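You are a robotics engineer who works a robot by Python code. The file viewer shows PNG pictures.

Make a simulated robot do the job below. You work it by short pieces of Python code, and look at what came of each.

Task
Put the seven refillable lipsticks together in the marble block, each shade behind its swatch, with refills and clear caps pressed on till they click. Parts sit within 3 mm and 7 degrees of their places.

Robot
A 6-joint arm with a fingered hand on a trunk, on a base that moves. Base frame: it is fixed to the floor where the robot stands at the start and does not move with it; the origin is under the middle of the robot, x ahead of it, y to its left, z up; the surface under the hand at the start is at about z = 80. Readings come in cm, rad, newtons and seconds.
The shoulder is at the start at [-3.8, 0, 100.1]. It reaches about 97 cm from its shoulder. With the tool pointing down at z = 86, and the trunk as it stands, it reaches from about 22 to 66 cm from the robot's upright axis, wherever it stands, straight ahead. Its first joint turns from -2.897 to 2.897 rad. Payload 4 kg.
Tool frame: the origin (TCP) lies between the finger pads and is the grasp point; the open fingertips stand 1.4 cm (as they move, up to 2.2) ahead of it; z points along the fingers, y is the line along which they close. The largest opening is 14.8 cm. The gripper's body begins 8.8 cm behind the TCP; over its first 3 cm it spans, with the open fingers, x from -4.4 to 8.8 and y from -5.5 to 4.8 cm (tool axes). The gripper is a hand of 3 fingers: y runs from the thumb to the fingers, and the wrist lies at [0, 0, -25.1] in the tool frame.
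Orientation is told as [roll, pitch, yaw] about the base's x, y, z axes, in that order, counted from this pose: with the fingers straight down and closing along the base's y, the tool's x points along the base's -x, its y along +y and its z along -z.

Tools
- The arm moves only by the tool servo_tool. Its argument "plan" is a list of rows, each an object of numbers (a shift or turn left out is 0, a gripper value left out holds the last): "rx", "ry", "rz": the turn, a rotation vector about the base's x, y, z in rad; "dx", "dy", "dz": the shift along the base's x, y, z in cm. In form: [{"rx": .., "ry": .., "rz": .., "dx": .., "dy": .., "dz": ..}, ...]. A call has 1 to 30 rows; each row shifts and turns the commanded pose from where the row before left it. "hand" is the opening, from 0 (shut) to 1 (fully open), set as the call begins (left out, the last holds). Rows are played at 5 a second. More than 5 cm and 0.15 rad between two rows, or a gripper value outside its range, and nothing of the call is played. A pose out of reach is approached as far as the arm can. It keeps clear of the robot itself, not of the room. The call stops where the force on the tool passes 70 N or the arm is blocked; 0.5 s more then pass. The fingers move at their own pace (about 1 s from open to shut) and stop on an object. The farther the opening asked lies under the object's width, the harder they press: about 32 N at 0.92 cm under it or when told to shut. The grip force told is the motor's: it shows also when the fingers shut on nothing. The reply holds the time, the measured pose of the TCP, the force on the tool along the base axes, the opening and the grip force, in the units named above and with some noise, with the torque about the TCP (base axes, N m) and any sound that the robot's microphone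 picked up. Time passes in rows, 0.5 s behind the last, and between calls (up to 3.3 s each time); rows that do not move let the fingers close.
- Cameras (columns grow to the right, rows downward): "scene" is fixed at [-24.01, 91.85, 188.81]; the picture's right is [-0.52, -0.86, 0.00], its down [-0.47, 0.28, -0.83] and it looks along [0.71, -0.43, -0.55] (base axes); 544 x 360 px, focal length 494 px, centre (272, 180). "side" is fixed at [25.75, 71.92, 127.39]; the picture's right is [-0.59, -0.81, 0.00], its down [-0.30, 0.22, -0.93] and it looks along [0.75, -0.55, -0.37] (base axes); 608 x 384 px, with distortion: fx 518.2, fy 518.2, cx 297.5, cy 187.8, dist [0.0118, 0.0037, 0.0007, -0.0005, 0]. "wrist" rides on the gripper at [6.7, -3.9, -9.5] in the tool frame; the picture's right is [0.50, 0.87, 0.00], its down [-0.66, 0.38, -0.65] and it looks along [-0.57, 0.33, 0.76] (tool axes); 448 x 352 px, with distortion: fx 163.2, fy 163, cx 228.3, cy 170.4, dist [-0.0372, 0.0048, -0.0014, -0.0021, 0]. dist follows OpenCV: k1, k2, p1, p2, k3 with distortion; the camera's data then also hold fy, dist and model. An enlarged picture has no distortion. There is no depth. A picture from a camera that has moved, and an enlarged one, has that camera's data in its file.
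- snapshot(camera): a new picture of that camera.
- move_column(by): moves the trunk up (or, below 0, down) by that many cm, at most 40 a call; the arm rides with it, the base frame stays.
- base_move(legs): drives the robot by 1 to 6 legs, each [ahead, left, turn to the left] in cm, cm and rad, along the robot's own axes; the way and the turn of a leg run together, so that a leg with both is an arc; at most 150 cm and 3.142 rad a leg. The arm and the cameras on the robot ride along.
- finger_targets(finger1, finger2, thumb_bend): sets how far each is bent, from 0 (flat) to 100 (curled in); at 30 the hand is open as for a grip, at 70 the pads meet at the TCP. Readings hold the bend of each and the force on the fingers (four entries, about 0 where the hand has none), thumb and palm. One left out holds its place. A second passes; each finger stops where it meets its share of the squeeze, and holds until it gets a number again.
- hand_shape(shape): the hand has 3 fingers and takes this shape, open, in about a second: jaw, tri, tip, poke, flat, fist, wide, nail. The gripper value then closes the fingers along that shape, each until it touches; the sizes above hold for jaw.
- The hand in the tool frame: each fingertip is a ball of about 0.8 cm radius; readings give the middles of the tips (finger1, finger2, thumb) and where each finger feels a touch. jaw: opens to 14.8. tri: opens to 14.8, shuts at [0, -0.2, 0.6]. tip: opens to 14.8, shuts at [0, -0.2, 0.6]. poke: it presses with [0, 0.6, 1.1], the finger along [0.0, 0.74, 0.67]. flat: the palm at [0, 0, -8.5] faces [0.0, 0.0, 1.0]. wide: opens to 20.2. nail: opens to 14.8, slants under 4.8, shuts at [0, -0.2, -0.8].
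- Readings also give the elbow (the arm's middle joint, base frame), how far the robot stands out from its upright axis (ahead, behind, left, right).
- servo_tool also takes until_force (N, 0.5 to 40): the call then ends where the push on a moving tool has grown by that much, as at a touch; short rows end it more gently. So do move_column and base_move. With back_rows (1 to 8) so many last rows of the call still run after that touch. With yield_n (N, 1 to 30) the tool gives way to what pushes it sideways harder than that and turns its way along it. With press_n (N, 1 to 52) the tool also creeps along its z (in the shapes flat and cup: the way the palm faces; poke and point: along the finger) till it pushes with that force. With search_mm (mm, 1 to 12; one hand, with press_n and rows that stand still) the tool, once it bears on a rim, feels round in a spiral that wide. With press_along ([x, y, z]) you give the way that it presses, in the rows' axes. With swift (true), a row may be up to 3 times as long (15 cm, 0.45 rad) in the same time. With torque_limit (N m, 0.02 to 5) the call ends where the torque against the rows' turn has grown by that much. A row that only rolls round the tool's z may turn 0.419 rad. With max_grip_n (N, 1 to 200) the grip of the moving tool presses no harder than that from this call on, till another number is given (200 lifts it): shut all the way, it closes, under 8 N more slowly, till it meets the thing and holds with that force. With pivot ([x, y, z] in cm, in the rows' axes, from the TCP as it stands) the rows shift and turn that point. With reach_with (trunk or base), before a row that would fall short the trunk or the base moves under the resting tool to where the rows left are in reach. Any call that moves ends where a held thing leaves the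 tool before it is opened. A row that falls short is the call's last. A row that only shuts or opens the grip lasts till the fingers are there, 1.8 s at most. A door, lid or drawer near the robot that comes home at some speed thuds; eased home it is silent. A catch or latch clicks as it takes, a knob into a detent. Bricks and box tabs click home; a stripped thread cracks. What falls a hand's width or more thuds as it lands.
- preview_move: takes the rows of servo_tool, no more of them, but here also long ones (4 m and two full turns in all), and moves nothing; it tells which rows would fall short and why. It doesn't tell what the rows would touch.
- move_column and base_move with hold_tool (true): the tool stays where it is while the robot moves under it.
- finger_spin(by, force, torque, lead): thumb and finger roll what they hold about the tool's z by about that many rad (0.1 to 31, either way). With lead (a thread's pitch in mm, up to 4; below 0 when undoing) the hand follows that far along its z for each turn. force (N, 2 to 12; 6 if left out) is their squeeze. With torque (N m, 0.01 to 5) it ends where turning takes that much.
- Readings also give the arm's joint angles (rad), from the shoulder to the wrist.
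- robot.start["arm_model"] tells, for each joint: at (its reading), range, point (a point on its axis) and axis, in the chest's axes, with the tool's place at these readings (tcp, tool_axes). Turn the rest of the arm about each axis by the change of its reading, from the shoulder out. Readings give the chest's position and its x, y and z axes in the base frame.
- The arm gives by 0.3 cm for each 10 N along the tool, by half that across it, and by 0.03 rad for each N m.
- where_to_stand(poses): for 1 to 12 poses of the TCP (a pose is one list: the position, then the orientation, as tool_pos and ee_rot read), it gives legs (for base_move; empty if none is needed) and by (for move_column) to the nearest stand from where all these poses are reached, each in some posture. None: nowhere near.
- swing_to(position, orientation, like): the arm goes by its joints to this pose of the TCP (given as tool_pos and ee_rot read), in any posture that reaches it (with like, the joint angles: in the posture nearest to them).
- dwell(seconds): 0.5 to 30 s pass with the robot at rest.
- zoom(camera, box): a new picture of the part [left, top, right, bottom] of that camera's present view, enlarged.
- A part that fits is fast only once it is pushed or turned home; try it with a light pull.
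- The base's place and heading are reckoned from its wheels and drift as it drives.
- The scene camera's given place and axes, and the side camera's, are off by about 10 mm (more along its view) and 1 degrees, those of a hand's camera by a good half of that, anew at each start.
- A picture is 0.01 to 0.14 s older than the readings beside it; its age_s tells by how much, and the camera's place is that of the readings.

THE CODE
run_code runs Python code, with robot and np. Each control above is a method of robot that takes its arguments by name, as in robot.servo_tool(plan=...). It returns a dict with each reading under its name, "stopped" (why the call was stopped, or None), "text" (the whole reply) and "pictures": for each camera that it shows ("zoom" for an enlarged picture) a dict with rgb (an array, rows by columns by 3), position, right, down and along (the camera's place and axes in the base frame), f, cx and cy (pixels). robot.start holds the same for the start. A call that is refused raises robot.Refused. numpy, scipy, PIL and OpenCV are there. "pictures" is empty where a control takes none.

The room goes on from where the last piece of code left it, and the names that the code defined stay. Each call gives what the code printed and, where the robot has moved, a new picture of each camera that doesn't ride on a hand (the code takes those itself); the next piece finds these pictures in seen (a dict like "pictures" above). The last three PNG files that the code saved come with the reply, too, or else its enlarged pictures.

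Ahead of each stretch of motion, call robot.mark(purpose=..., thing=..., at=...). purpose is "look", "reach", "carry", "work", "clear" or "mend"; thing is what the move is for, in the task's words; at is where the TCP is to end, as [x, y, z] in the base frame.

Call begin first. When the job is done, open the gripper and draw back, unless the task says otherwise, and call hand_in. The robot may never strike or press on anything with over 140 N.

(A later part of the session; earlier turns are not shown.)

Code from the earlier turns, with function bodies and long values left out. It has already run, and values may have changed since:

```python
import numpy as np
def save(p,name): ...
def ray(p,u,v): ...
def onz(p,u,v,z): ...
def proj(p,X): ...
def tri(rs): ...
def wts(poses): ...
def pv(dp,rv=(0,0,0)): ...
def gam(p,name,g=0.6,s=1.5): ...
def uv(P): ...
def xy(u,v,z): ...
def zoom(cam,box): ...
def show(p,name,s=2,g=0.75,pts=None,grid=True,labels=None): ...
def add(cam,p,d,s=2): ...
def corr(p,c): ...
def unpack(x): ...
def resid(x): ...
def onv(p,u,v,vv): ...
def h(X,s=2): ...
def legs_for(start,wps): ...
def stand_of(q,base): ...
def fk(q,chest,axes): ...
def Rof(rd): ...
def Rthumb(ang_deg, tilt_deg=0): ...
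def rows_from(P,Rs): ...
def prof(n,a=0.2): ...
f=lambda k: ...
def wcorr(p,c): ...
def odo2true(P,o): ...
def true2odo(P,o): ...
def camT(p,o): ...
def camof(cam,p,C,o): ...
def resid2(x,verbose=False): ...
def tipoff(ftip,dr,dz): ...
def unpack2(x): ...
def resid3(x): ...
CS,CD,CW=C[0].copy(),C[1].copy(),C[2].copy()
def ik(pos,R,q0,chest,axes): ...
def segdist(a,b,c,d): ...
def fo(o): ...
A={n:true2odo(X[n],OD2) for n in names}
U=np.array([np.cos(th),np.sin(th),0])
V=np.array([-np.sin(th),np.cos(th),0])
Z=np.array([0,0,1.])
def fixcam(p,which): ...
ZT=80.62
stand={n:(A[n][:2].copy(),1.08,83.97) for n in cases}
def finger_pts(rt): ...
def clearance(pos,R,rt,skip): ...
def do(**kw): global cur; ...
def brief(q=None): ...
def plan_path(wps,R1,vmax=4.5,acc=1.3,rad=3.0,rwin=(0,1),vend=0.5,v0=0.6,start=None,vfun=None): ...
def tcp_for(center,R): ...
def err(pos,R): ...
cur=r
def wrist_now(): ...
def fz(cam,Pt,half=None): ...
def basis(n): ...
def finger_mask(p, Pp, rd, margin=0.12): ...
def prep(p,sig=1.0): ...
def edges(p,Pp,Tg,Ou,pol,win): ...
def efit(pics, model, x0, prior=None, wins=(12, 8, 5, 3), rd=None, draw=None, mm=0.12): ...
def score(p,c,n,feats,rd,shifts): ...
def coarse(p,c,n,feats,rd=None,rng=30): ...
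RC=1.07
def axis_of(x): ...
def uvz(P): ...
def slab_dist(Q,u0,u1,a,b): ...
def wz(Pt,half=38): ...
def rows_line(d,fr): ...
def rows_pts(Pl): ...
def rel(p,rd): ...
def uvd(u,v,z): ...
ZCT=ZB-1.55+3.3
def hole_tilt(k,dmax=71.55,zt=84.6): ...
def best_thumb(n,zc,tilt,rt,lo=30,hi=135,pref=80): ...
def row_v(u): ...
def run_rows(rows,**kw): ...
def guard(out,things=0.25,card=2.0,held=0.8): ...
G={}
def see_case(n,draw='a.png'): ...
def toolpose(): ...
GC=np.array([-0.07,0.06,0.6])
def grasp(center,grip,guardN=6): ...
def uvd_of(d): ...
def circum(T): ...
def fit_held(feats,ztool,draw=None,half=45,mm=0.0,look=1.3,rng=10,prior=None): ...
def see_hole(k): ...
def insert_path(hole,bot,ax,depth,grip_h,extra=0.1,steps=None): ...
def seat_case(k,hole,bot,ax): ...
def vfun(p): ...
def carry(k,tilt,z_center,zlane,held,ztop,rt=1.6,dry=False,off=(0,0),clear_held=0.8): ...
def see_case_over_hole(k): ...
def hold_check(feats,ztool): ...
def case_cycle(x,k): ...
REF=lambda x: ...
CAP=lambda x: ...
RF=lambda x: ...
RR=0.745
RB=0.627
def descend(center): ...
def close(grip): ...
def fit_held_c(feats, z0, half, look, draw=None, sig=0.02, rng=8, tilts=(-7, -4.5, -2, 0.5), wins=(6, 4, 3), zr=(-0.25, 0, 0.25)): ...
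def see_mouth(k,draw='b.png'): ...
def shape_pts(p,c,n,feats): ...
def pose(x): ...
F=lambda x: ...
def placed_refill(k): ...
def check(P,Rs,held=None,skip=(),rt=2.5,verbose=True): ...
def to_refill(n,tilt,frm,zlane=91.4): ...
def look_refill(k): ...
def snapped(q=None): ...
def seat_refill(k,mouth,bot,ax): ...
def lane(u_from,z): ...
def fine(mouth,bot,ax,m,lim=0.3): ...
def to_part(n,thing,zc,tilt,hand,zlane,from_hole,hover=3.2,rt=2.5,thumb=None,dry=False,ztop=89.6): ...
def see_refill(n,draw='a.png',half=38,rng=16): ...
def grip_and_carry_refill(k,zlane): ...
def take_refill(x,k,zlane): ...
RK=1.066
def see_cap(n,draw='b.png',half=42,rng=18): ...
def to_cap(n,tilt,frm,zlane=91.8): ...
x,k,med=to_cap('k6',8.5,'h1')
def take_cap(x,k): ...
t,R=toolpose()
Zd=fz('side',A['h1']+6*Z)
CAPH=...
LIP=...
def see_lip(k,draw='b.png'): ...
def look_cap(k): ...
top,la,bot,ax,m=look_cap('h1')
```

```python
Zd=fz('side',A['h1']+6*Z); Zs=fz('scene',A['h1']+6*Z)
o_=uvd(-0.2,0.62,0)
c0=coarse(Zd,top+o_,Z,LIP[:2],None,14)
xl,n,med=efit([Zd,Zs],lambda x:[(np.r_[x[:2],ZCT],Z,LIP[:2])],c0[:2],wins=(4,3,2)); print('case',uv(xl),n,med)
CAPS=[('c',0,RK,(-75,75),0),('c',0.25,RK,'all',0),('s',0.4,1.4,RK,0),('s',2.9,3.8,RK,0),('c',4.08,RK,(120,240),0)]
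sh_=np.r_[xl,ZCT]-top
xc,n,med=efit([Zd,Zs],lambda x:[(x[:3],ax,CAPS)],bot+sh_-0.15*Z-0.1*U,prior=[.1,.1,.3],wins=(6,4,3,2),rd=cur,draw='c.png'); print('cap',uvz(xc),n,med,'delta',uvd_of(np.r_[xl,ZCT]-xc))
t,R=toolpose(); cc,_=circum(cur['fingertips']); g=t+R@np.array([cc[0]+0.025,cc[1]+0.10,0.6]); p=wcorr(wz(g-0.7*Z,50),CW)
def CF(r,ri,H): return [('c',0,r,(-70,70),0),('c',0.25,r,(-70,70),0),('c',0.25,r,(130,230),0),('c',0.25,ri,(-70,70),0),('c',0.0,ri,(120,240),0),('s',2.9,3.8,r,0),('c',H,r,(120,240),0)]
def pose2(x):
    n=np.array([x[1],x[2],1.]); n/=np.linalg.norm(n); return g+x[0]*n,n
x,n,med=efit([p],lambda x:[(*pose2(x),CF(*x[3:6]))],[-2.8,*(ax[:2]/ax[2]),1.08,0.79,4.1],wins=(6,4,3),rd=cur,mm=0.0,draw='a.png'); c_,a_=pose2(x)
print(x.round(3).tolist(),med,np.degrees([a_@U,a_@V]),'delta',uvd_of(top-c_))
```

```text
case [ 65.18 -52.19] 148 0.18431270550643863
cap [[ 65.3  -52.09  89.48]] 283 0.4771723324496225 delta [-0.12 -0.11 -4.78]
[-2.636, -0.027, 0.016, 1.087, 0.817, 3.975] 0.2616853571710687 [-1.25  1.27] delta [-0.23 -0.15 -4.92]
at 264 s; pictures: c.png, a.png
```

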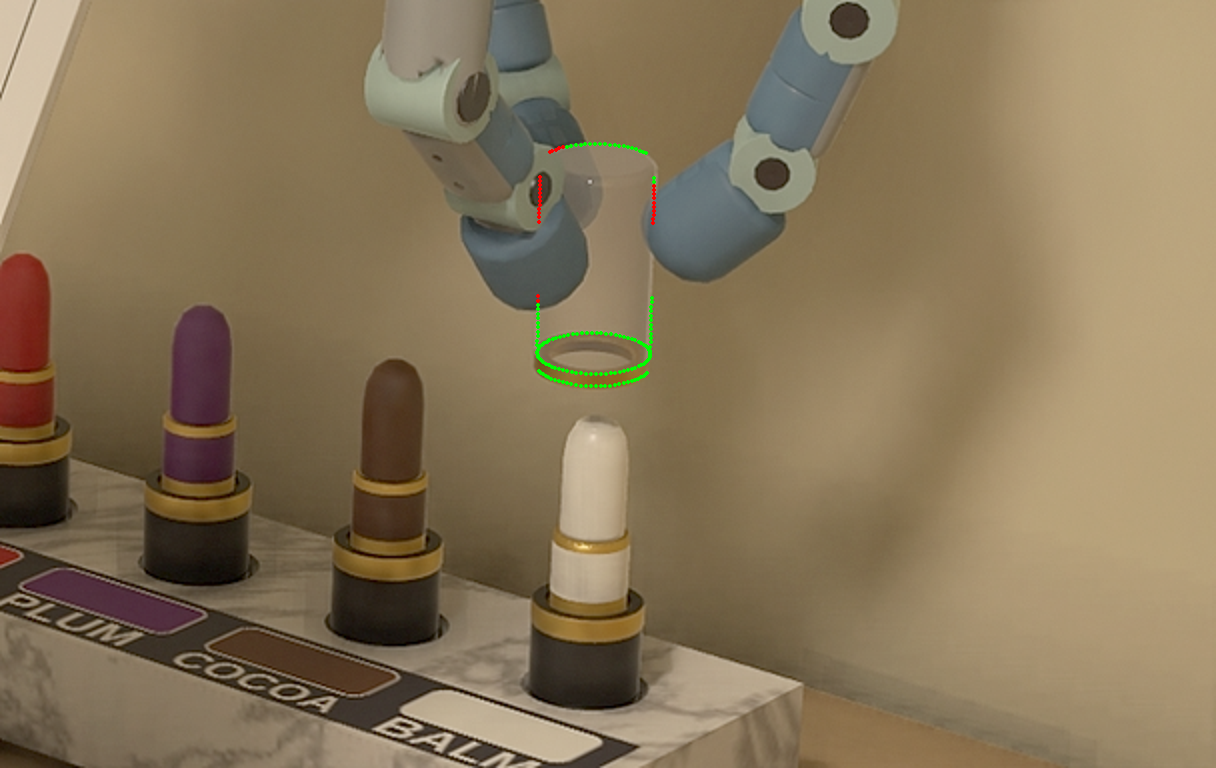

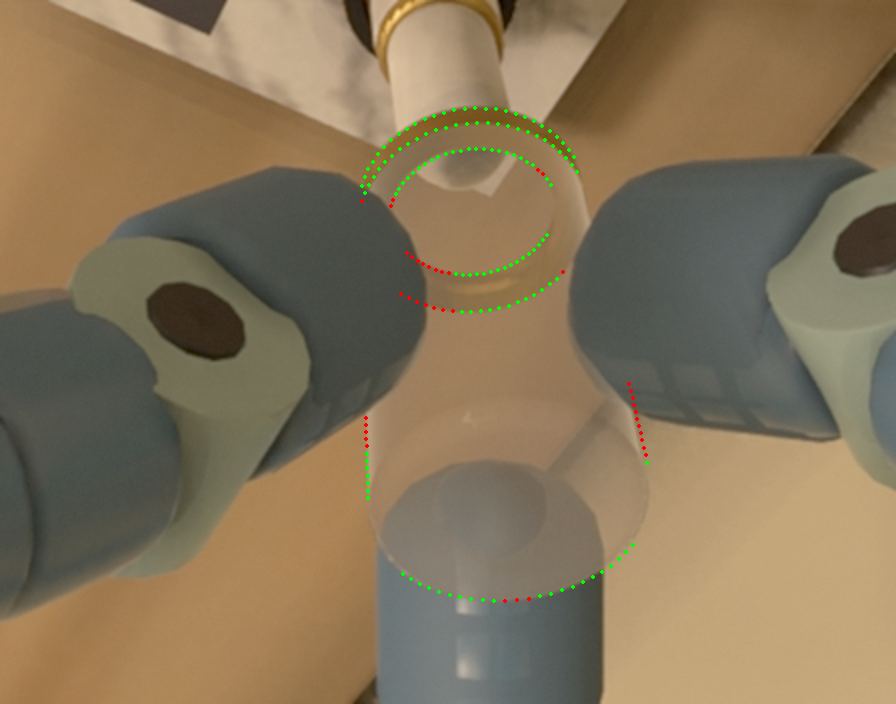

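```python
def cap_path(top,la,bot,ax):
    gap=(bot-top)[2]; d=(top-bot)*[1,1,0]; lh=la*[1,1,0]/la[2]; st=-((ax-la)*[1,1,0])*2.7*0.7
    pl=[0*d]
    for hgt,f in ((gap-0.3,0.5),(gap-0.75,0.9),(3.55,1),(3.05,1),(2.55,1),(2.05,1),(1.65,1),(1.35,1),(1.05,1),(0.75,1),(0.5,1)):
        pl.append(f*(d+lh*min(hgt,1.6))+st*np.clip((1.3-hgt)/1.0,0,1)-(gap-hgt)*Z)
    return pl
def feed_cap(top,la,bot,ax):
    pl=cap_path(top,la,bot,ax); t0,_=toolpose(); robot.mark(purpose='work',thing='clear cap',at=[float(v) for v in t0+pl[-1]-0.5*Z])
    do(plan=rows_pts(pl),until_force=5); brief(); t1,_=toolpose(); print('moved',uvd_of(t1-t0),'planned',uvd_of(pl[-1]))
    return cur['stopped'] is None and cur['contact_force'][2]<4
def press_cap(k,steps=(.18,.18,.15,.13,.12,.1)):
    t1,_=toolpose(); do(plan=[dict(dz=-s) for s in steps],until_force=16,max_grip_n=14); brief(); t2,_=toolpose(); print('pressed',uvd_of(t2-t1))
    ok=snapped()
    if ok: stand['r'+k]=(A[k][:2].copy(),1.09,88.85)
    show(wz(t2-2.0*Z,52),'seat.png',grid=False,s=1.5); return ok
bot2=top-uvd(-0.19,-0.14,-4.8); ax2=uvd(-0.007,0.035,1); ax2/=np.linalg.norm(ax2)
ok=feed_cap(top,la,bot2,ax2)
Zd=fz('side',A['h1']+4*Z); show(Zd,'b.png',s=1.5)
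if ok:
    print(press_cap('h1')); Zd=fz('side',A['h1']+4*Z); show(Zd,'c.png',s=1.5)
```

```text
t 266.1 pos [107.59, -2.45, 88.42] rot [0.116, -0.001, -2.885] F [0.4, -0.3, -0.1] w 1.99 g 6.7 ff [5.2, 5.4, 0.1, 0.1, 5.5, 0.0] stop None ['touch: [[0.78, 0.55, 0.52], [-1.07, 0.64, 0.53], [0.01, -0.97, 0.54]]']
moved [-0.12 -0.17 -4.22] planned [-0.21 -0.22 -4.3 ]
t 267.5 pos [107.46, -2.34, 87.93] rot [0.118, -0.001, -2.885] F [-0.6, 0.4, 7.2] w 1.96 g 14.2 ff [11.9, 12.9, 0.0, 0.0, 13.3, 0.0] stop None ['touch: [[0.9, 0.5, 0.41], [-1.09, 0.61, 0.35], [0.01, -0.9, 0.49]]', 'heard: snap']
pressed [-0.12 -0.1  -0.55]
True
at 268 s; pictures: scene, side, b.png, seat.png, c.png
```

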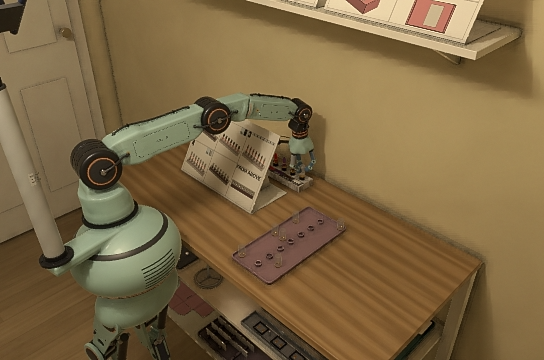

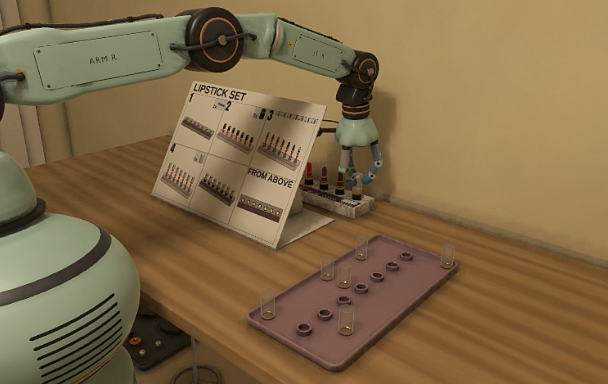

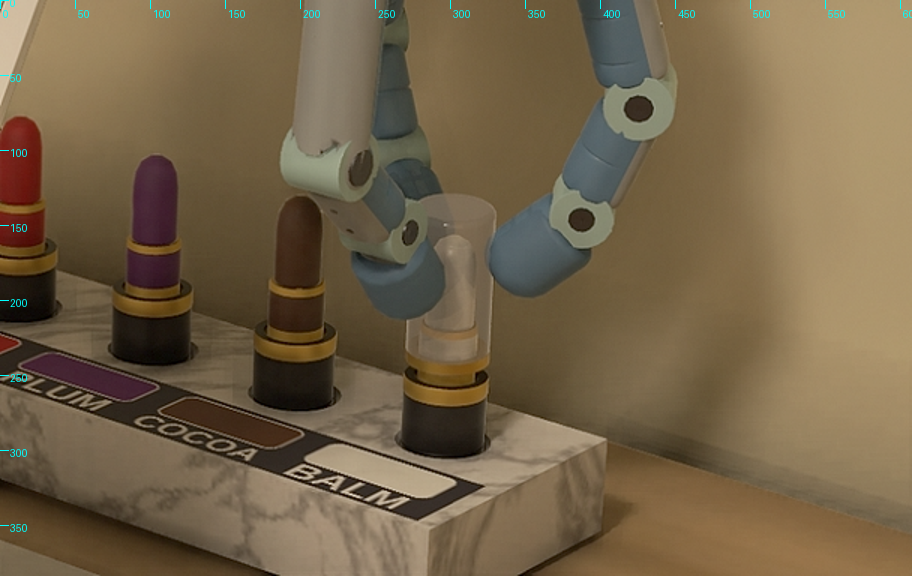

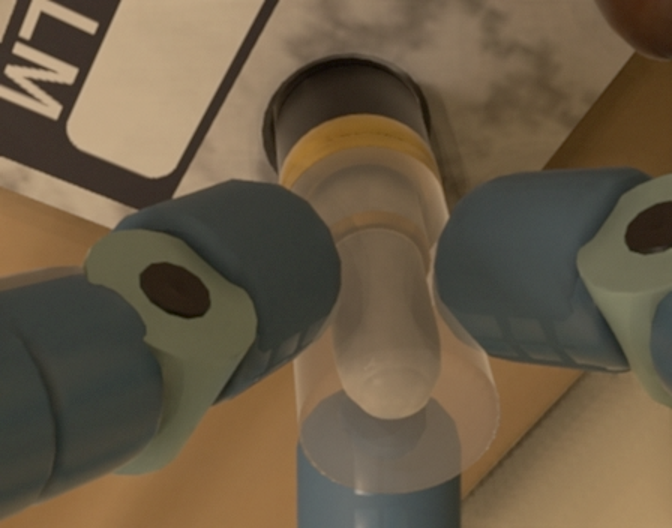

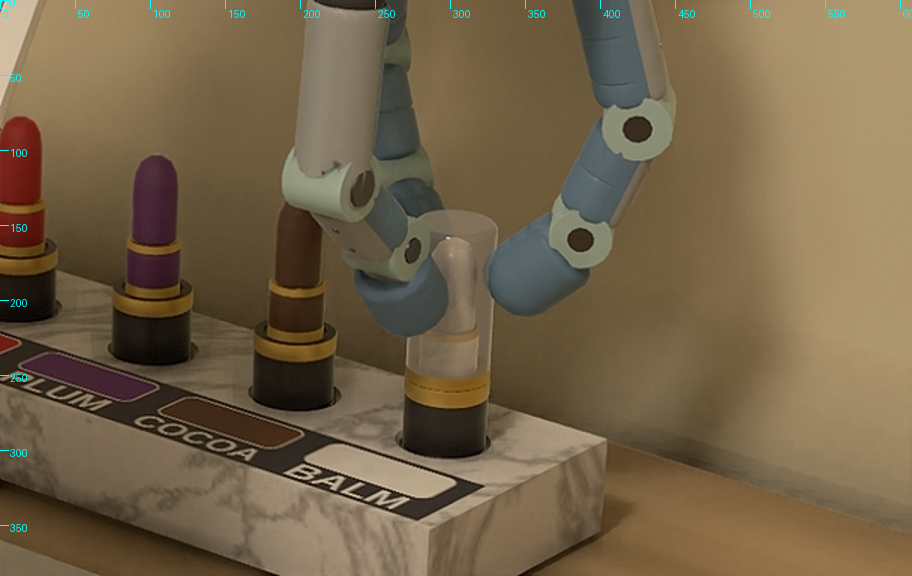

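```python
CAPH=CF(1.09,0.817,4.02)
def look_cap(k):
    c,ax,slide,med=fit_held_c(CAPH,G['slide'],50,-0.7,'a.png',zr=(-0.1,0,0.1,0.2),tilts=(-7,-5,-3,-1),sig=0.01)
    c=c+uvd(-0.04,0,-0.1)
    top,la,m2=see_lip(k); print('cap foot',uvz(c),'delta',uvd_of(top-c)); G['slide']=slide
    return top,la,c,ax,max(med,m2)
def cap_fine(top,la,bot,ax,m): return m<0.45 and np.linalg.norm((top-bot)[:2])<0.7 and 4.3<(bot-top)[2]<5.4 and np.degrees(np.arccos(ax[2]))<5 and np.degrees(np.arccos(la[2]))<3.5
x,k,med=to_cap('k5',6.5,'rh1',zlane=92.0); assert med<0.5
take_cap(x,'h2'); top,la,bot,ax,m=look_cap('h2')
Zd=fz('side',A['h2']+5.5*Z); show(Zd,'c.png')
```

```text
k5 thumb 81 clear 3.692035761542234
13 rows {'card': (3.5, 6), 'wall': (5.5, 1), 'things': (0.93, 0, 'rh2'), 'arm': (5.7, 0), 'reach': (71.2, 1), 'held': (99, 0, None), 'dq': 0.18}
t 272.3 pos [88.31, 12.55, 86.99] rot [0.108, 0.007, -3.035] F [-0.4, 0.2, 0.4] w 3.08 g 0.0 ff [0.0, 0.1, 0.0, 0.0, 0.1, 0.0] stop None []
  pose err [-0.14 -0.06 -0.61] [ 0.35 -0.37  0.17]
k5 seen [[ 50.93 -33.18  80.61]] map [[ 50.83 -33.18  80.62]] 192 0.27 from grip centre [ 0.25  0.04 -5.86]
at grasp, off [0.16 0.22 0.05] by reading [ 0.29 -0.02  0.31] F [0.6, -0.2, -0.1] ff [0.0, 0.0, 0.0, 0.0, 0.0, 0.0]
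k5 seen [[ 50.89 -33.06  80.56]] map [[ 50.93 -33.18  80.62]] 199 0.23 from grip centre [-0.2  -0.09 -2.91]
t 274.6 pos [88.83, 12.67, 84.35] rot [0.107, 0.004, -3.036] F [0.0, 0.2, -0.3] w 1.84 g 7.2 ff [5.8, 5.9, 0.1, 0.0, 5.7, 0.1] stop None ['mean force: [0.0, -0.03, 0.2]', 'touch: [[0.9, 0.44, 0.51], [-0.84, 0.56, 0.5], [-0.09, -1.08, 0.63]]']
[[1.4, 0.73, 0.64], [-1.36, 0.83, 0.62], [0.0, -1.7, 0.64]]
15 rows {'card': (3.1, 8), 'wall': (5.0, 15), 'things': (2.9, 15, 'rh2'), 'arm': (10.0, 15), 'reach': (71.7, 11), 'held': (0.85, 15, 'rh2'), 'dq': 0.2}
t 278.0 pos [112.03, -1.2, 92.5] rot [0.092, 0.002, -2.883] F [0.8, 0.2, 0.7] w 1.81 g 7.2 ff [5.7, 5.9, 0.1, 0.0, 5.9, 0.1] stop None ['touch: [[0.9, 0.43, 0.46], [-0.93, 0.46, 0.57], [-0.05, -1.09, 0.66]]']
  pose err [-0.07 -0.   -0.25] [-0.47 -0.24 -0.13]
held: off [-0.    0.02] slide -2.83 tilt [-0.53  2.  ] 142 0.42 0.124
case top [[ 70.07 -52.72  84.7 ]] map [ 70.11 -52.72] tilt [-0.64 -0.37] 162 0.3
cap foot [[ 69.98 -52.7   89.02]] delta [ 0.09 -0.02 -4.32]
at 278 s; pictures: scene, side, a.png, b.png, c.png
```

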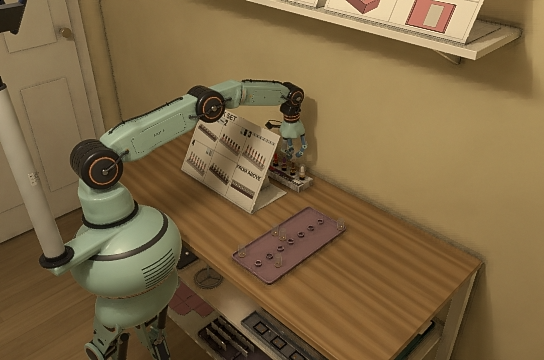

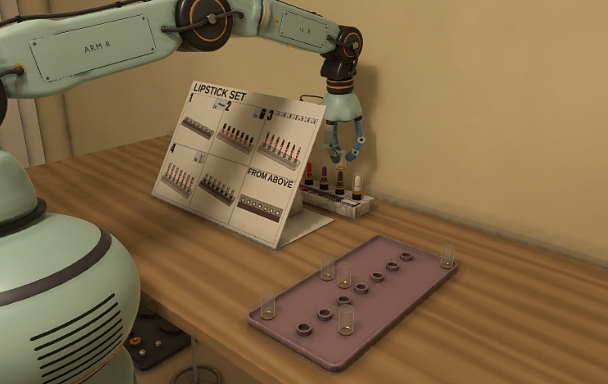

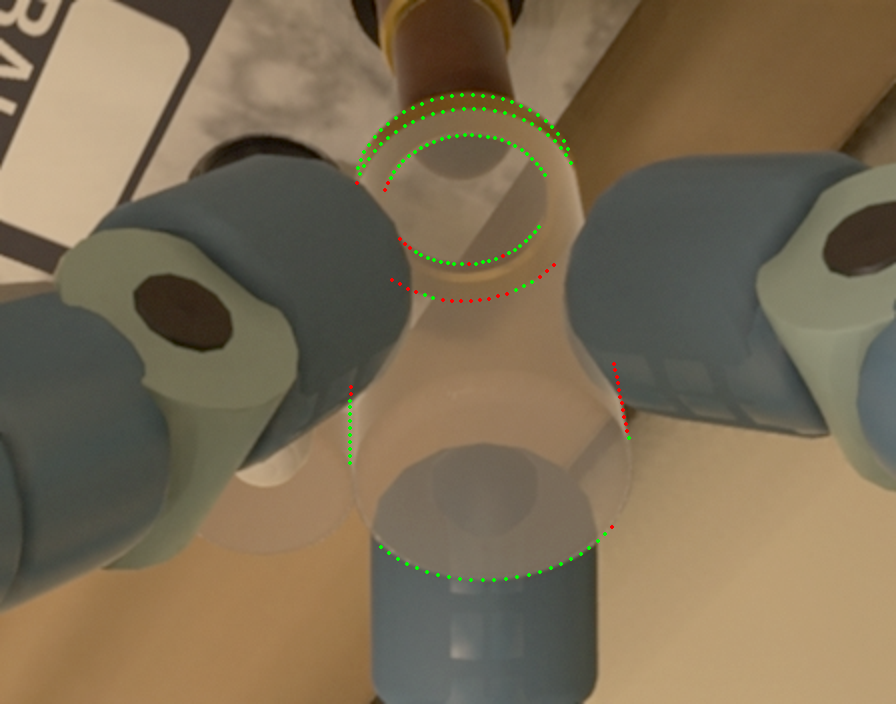

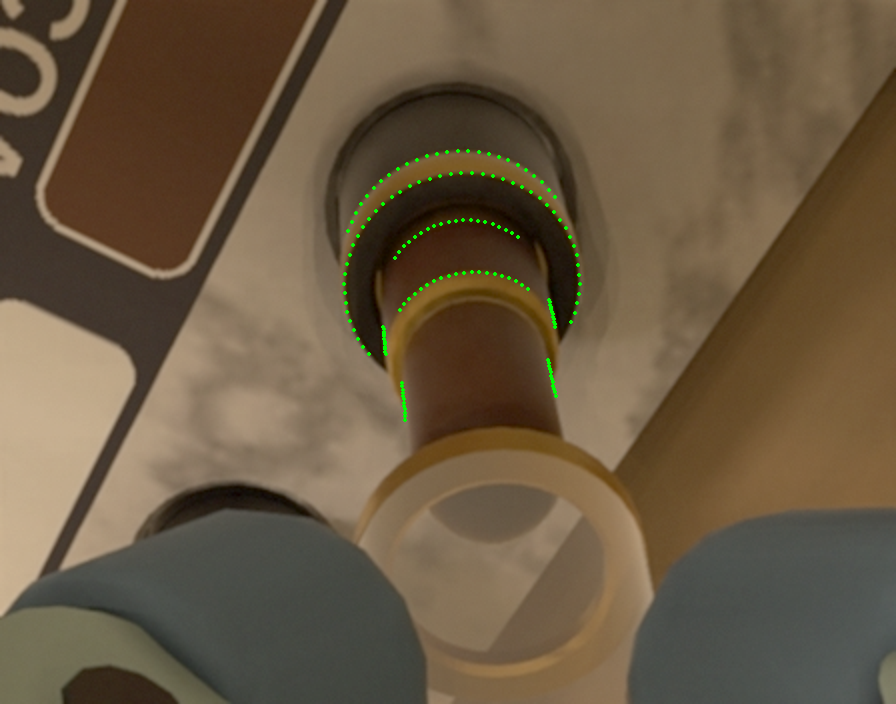

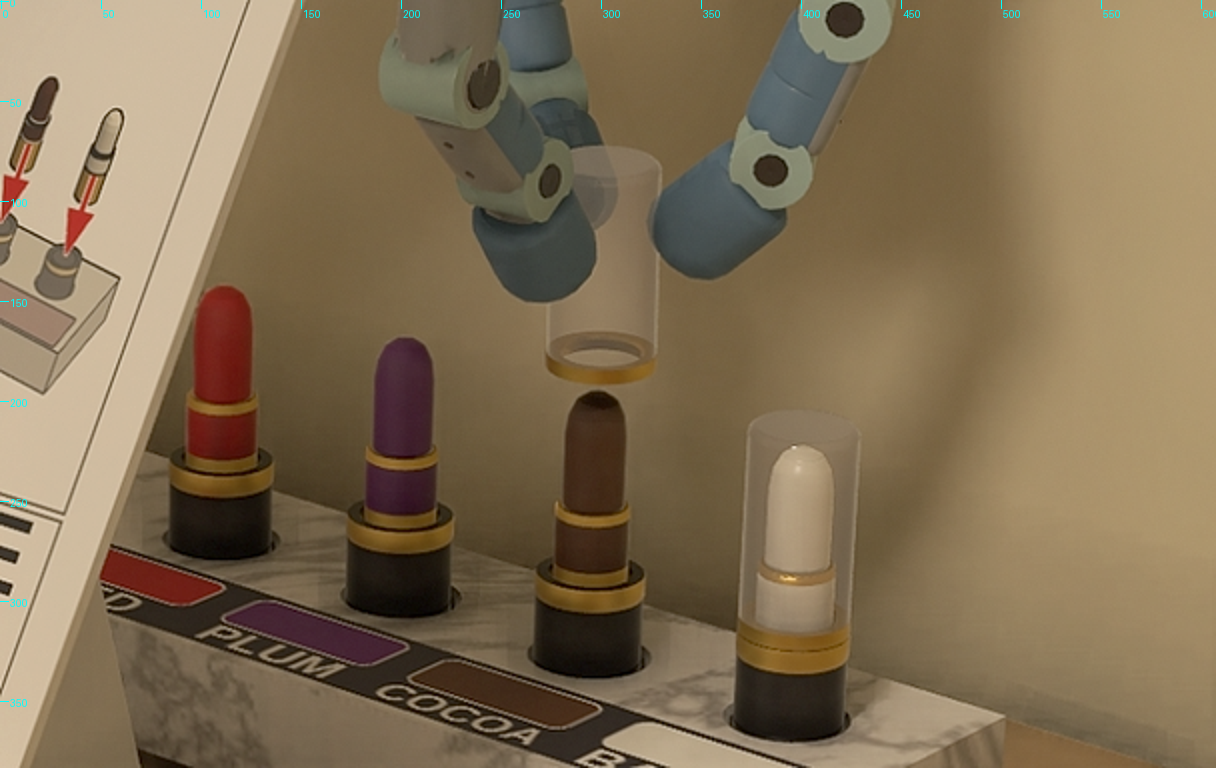

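```python
def cap_path(top,la,bot,ax):
    gap=(bot-top)[2]; d=(top-bot)*[1,1,0]; lh=la*[1,1,0]/la[2]; st=-((ax-la)*[1,1,0])*2.7*0.55
    pl=[0*d]
    for hgt,f in ((gap-0.25*(gap-3.5),0.55),(gap-0.6*(gap-3.5),0.92),(3.5,1),(3.02,1),(2.54,1),(2.06,1),(1.65,1),(1.35,1),(1.05,1),(0.75,1),(0.5,1)):
        pl.append(f*(d+lh*min(hgt,1.6))+st*np.clip((1.3-hgt)/1.0,0,1)-(gap-hgt)*Z)
    return pl
def take_cap(x,k):
    n=G['n']; x=x.copy(); x[2]=0.5*(x[2]+ZT); A[n]=x.copy(); descend(x+2.75*Z)
    x2,kk,med=see_cap(n,None,half=50); t,R=toolpose(); d=x2-t-R@GC
    assert med<0.6 and np.linalg.norm(d[:2])<0.35 and -3.1<d[2]<-2.4,d
    close(7); assert 1.3<cur['grip_width']<2.3 and min(cur['finger forces'][i] for i in (0,1,4))>1.5
    cc,_=circum(cur['fingertips']); G['drop']=4.7; G['slide']=d[2]
    carry(k,hole_tilt(k,zt=88.1),92.25,93.7,(3.5,1.08),91.8,rt=1.6,off=(-cc[0]+0.05,cc[1]+0.2),clear_held=0.7)
assert cap_fine(top,la,bot,ax,m)
assert feed_cap(top,la,bot,ax)
assert press_cap('h2')
x,k,med=to_cap('k3',6,'rh2',zlane=92.2); assert med<0.5
take_cap(x,'h3'); top,la,bot,ax,m=look_cap('h3')
Zd=fz('side',A['h2']+5.5*Z); show(Zd,'c.png',s=1.5)
```

```text
t 280.6 pos [112.11, -1.35, 88.65] rot [0.094, 0.004, -2.883] F [-0.9, 0.0, 0.1] w 1.8 g 6.8 ff [5.5, 6.3, 0.0, 0.0, 6.1, 0.0] stop None ['touch: [[0.88, 0.39, 0.48], [-0.95, 0.43, 0.59], [-0.06, -1.09, 0.62]]']
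moved [ 0.1  -0.07 -3.9 ] planned [ 0.08 -0.07 -3.82]
t 282.0 pos [112.12, -1.17, 88.09] rot [0.094, 0.004, -2.883] F [0.5, 0.1, 3.2] w 1.89 g 13.9 ff [12.1, 12.2, 0.0, 0.1, 12.8, 0.0] stop None ['touch: [[0.89, 0.5, 0.48], [-0.89, 0.59, 0.53], [0.02, -1.03, 0.5]]', 'heard: snap']
pressed [-0.03  0.06 -0.49]
k3 thumb 117 clear 1.1279639589736763
16 rows {'card': (3.5, 7), 'wall': (5.2, 2), 'things': (0.59, 0, 'rh1'), 'arm': (6.2, 0), 'reach': (71.4, 5), 'held': (99, 0, None), 'dq': 0.2}
t 286.7 pos [86.2, 22.6, 87.65] rot [0.101, -0.002, -2.41] F [0.2, -0.2, -0.6] w 3.27 g 0.0 ff [0.0, 0.0, 0.0, 0.1, 0.0, 0.0] stop None []
  pose err [0.1  0.11 0.05] [ 0.08  0.23 -0.02]
k3 seen [[ 51.36 -22.99  80.53]] map [[ 51.14 -23.02  80.62]] 205 0.16 from grip centre [ 0.11 -0.08 -6.36]
at grasp, off [-0.16 -0.01  0.2 ] by reading [-0.05 -0.13  0.19] F [0.0, 0.0, 0.7] ff [0.0, 0.0, 0.0, 0.1, 0.1, 0.0]
k3 seen [[ 51.29 -23.03  80.64]] map [[ 51.36 -22.99  80.58]] 204 0.25 from grip centre [ 0.09 -0.03 -2.89]
t 289.4 pos [86.29, 22.42, 84.14] rot [0.099, -0.002, -2.41] F [-0.3, 0.4, 0.9] w 1.85 g 7.2 ff [5.7, 5.7, 0.0, 0.0, 5.7, 0.0] stop None ['mean force: [-0.01, 0.15, -0.08]', 'touch: [[0.84, 0.58, 0.45], [-1.1, 0.62, 0.56], [0.04, -0.92, 0.6]]']
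[[1.43, 0.68, 0.42], [-1.63, 0.93, 0.52], [0.04, -1.45, 0.54]]
18 rows {'card': (2.6, 11), 'wall': (5.0, 18), 'things': (1.21, 0, 'k4'), 'arm': (10.1, 13), 'reach': (72.1, 13), 'held': (0.95, 18, 'rh3'), 'dq': 0.22}
t 293.5 pos [116.74, 0.17, 92.89] rot [0.065, -0.001, -2.877] F [-0.7, -0.1, -0.1] w 1.88 g 6.9 ff [5.7, 6.3, 0.0, 0.1, 5.5, 0.1] stop None ['touch: [[0.83, 0.59, 0.55], [-1.13, 0.63, 0.39], [0.06, -0.89, 0.61]]']
  pose err [-0.11 -0.12  0.04] [0.01 0.06 0.22]
held: off [ 0.19 -0.11] slide -2.59 tilt [2.73 1.85] 117 0.26 0.124
case top [[ 74.9  -52.67  84.6 ]] map [ 74.9  -52.77] tilt [-0.5  -0.58] 162 0.29
cap foot [[ 74.93 -52.44  89.5 ]] delta [-0.03 -0.24 -4.9 ]
at 293 s; pictures: scene, side, a.png, b.png, c.png
```

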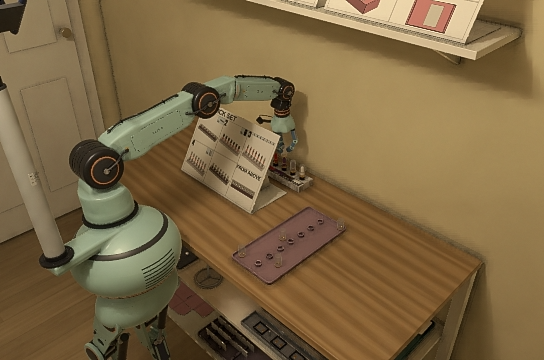

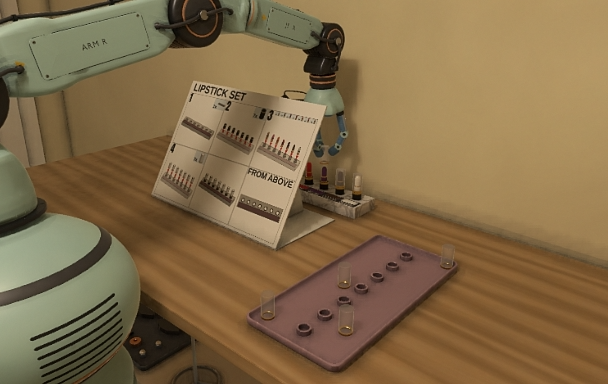

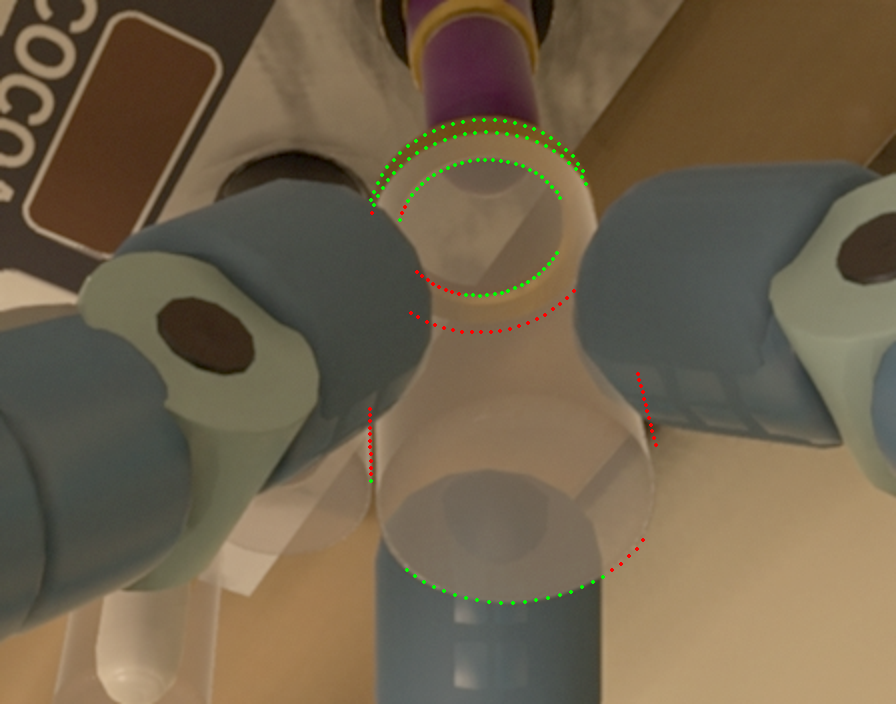

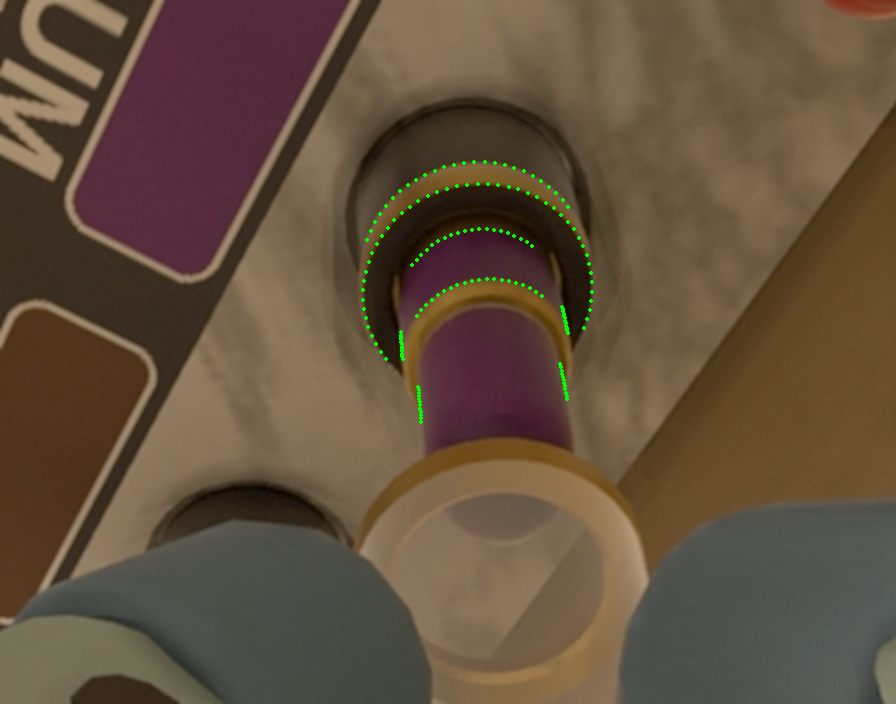

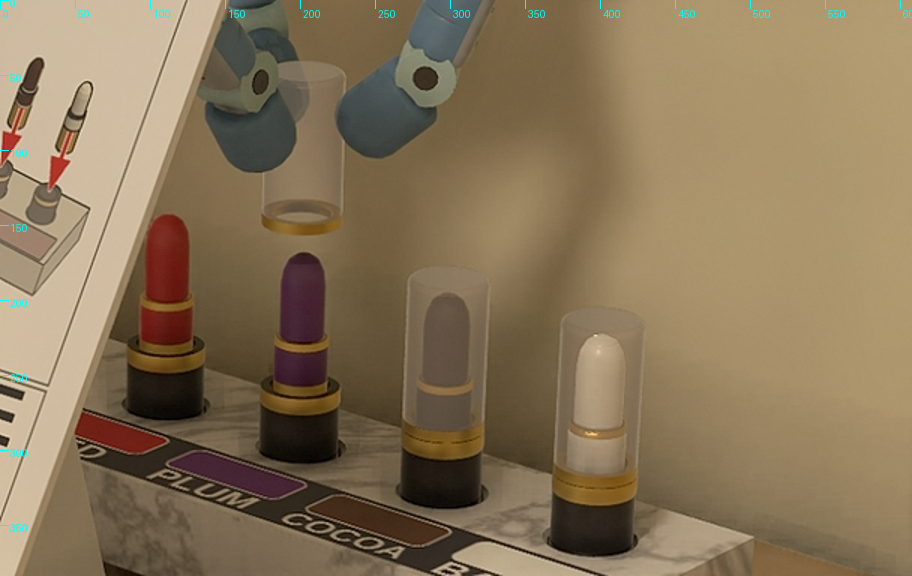

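```python
CAPH=[('c',0,1.095,(-70,70),0),('c',0.25,1.095,(-70,70),0),('c',0.25,1.09,(130,230),0),('c',0.25,0.82,(-70,70),0),('c',0.0,0.82,(120,240),0),('s',2.9,3.8,1.07,0),('c',4.06,1.06,(95,265),0)]
def fit_cap(draw='a.png'):
    t,R=toolpose(); cc,_=circum(cur['fingertips']); g=t+R@np.array([cc[0]+0.025,cc[1]+0.10,0.6]); p=wcorr(wz(g-0.7*Z,50),CW); lat=R@np.array([0.5,0.866,0]); na=-R[:,2]
    def pose(x):
        n=np.array([x[2],x[3],1.]); n/=np.linalg.norm(n); return g+x[0]*lat+x[1]*n,n
    cand=[]; sh=np.array([(a,b) for a in np.arange(-6,7,2.) for b in (-2.,0,2)])
    for du in (-2.5,0,2.5):
        for dv in (-7,-5,-3,-1):
            n0=na+np.radians(du)*U+np.radians(dv)*V; n0/=n0[2]
            for dz in (-.2,-.1,0,.1,.2):
                x0=np.array([0,G['slide']+dz,n0[0],n0[1]]); cand.append((score(p,*pose(x0),CAPH,cur,sh).max(),x0))
    cand.sort(key=lambda k:-k[0]); best=None
    for sc,x0 in cand[:4]:
        x,n,med=efit([p],lambda x:[(*pose(x),CAPH)],x0,prior=[.05,1,1,1],wins=(7,5,4,3),rd=cur,mm=-0.05); q=score(p,*pose(x),CAPH,cur,np.zeros((1,2)))[0]
        if best is None or q>best[0]: best=(q,x,n,med)
    q,x,n,med=best; c,ax=pose(x); efit([p],lambda y:[(c,ax,CAPH)],[0.],wins=(2,),rd=cur,draw=draw,mm=-0.05)
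    print('held: lat',round(x[0],2),'slide',round(x[1],2),'tilt',np.degrees([ax@U,ax@V]),n,round(med,2)); return c,ax,x[1],med
def look_cap(k):
    c,ax,slide,med=fit_cap(); top,la,m2=see_lip(k); print('cap foot',uvz(c),'delta',uvd_of(top-c)); G['slide']=slide
    return top,la,c,ax,max(med,m2)
G['slide']=-2.85
top,la,bot,ax,m=look_cap('h3')
```

```text
held: lat 0.02 slide -2.82 tilt [0.42 0.52] 133 0.28
case top [[ 74.9  -52.67  84.59]] map [ 74.9  -52.77] tilt [-0.52 -0.61] 162 0.27
cap foot [[ 74.9  -52.5   89.37]] delta [ 0.   -0.17 -4.78]
at 293 s; pictures: a.png, b.png
```

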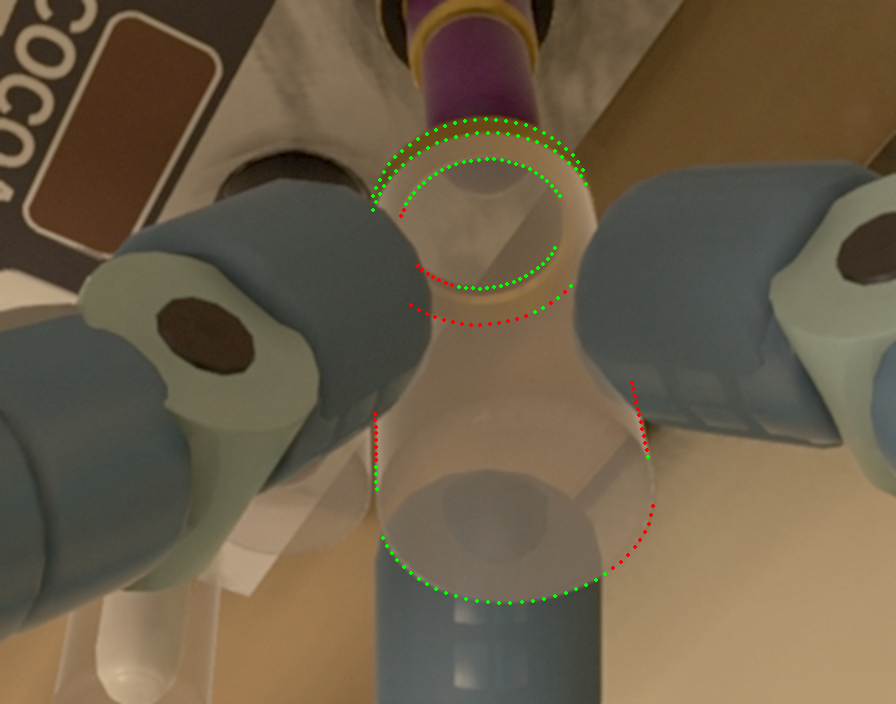

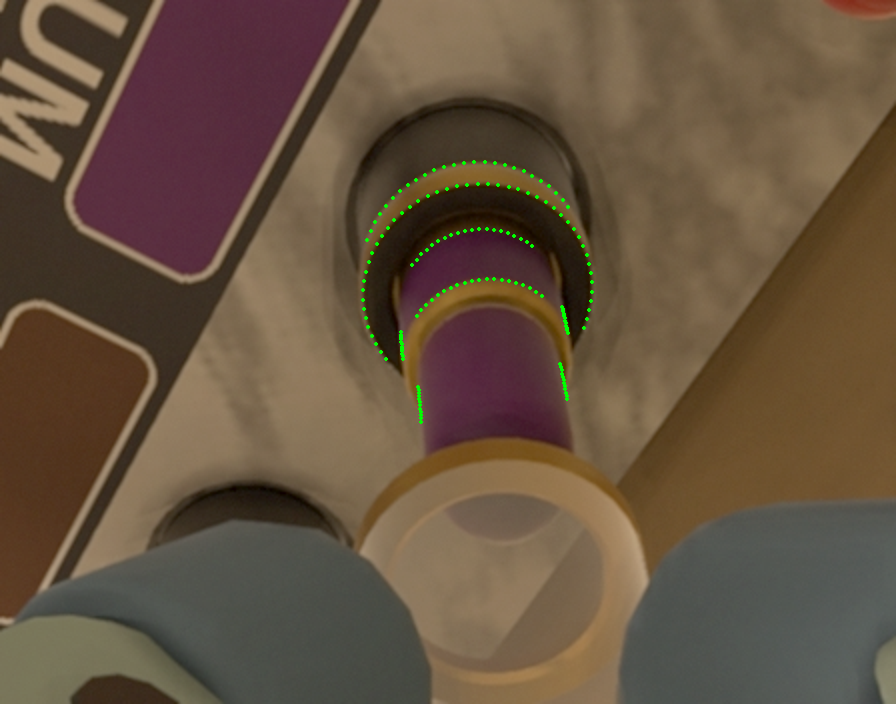

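```python
assert cap_fine(top,la,bot,ax,m)
bot=bot+uvd(-0.02,-0.02,0)
assert feed_cap(top,la,bot,ax)
assert press_cap('h3')
x,k,med=to_cap('k4',6,'rh3',zlane=92.2); assert med<0.5
take_cap(x,'h4'); top,la,bot,ax,m=look_cap('h4')
```

```text
t 296.0 pos [116.84, 0.11, 88.59] rot [0.065, -0.001, -2.877] F [0.1, -0.5, -0.1] w 1.76 g 6.7 ff [5.6, 5.9, 0.0, 0.0, 5.3, 0.0] stop None ['touch: [[0.88, 0.63, 0.45], [-1.11, 0.61, 0.55], [0.03, -0.95, 0.59]]']
moved [ 0.01 -0.16 -4.23] planned [-0.   -0.18 -4.28]
t 297.4 pos [116.85, 0.06, 88.07] rot [0.069, -0.002, -2.875] F [0.3, -0.9, 5.7] w 1.87 g 13.5 ff [12.2, 12.7, 0.1, 0.0, 12.5, 0.1] stop None ['touch: [[0.79, 0.63, 0.57], [-1.12, 0.59, 0.45], [-0.02, -0.81, 0.48]]', 'heard: snap']
pressed [-0.01 -0.01 -0.52]
k4 thumb 81 clear 8.240418910841786
18 rows {'card': (3.6, 9), 'wall': (5.0, 2), 'things': (0.61, 0, 'rh2'), 'arm': (6.2, 0), 'reach': (72.0, 7), 'held': (99, 0, None), 'dq': 0.2}
t 303.5 pos [82.54, 21.41, 87.13] rot [0.107, -0.004, -3.038] F [-0.1, 0.6, -0.2] w 3.21 g 0.1 ff [0.0, 0.0, 0.1, 0.0, 0.0, 0.0] stop None []
  pose err [-0.09 -0.06 -0.47] [-0.15  0.21 -0.01]
k4 seen [[ 47.64 -23.02  80.62]] map [[ 47.49 -23.11  80.62]] 200 0.33 from grip centre [ 0.23  0.09 -5.92]
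at grasp, off [ 0.04 -0.1   0.02] by reading [0.06 0.02 0.1 ] F [0.1, -0.3, 0.5] ff [0.1, 0.0, 0.0, 0.0, 0.0, 0.0]
k4 seen [[ 47.65 -23.16  80.55]] map [[ 47.64 -23.02  80.62]] 218 0.32 from grip centre [-0.03 -0.04 -2.84]
t 306.2 pos [82.8, 21.63, 84.02] rot [0.107, -0.004, -3.038] F [-0.5, 0.5, 0.4] w 1.99 g 7.1 ff [6.0, 6.2, 0.0, 0.1, 5.7, 0.0] stop None ['mean force: [-0.09, -0.05, 0.1]', 'touch: [[0.84, 0.45, 0.43], [-1.03, 0.52, 0.42], [0.01, -1.05, 0.55]]']
[[1.24, 0.8, 0.49], [-1.38, 0.82, 0.52], [-0.05, -1.74, 0.48]]
20 rows {'card': (3.1, 11), 'wall': (4.6, 20), 'things': (3.01, 20, 'rh4'), 'arm': (10.2, 13), 'reach': (72.0, 14), 'held': (0.95, 20, 'rh4'), 'dq': 0.2}
t 310.6 pos [121.44, 0.97, 93.0] rot [0.059, 0.0, -2.888] F [0.4, 0.7, -0.3] w 2.0 g 7.1 ff [5.6, 5.6, 0.0, 0.0, 5.4, 0.1] stop None ['touch: [[0.82, 0.48, 0.54], [-1.01, 0.44, 0.46], [0.01, -1.1, 0.66]]']
  pose err [-0.06 -0.17  0.15] [ 0.12  0.03 -0.41]
held: lat 0.08 slide -2.72 tilt [1.3  0.47] 146 0.26
case top [[ 79.71 -52.89  84.67]] map [ 79.69 -52.83] tilt [-0.57 -0.28] 162 0.31
cap foot [[ 79.78 -52.93  89.63]] delta [-0.07  0.04 -4.96]
at 311 s; pictures: scene, side, seat.png, a.png, b.png
```

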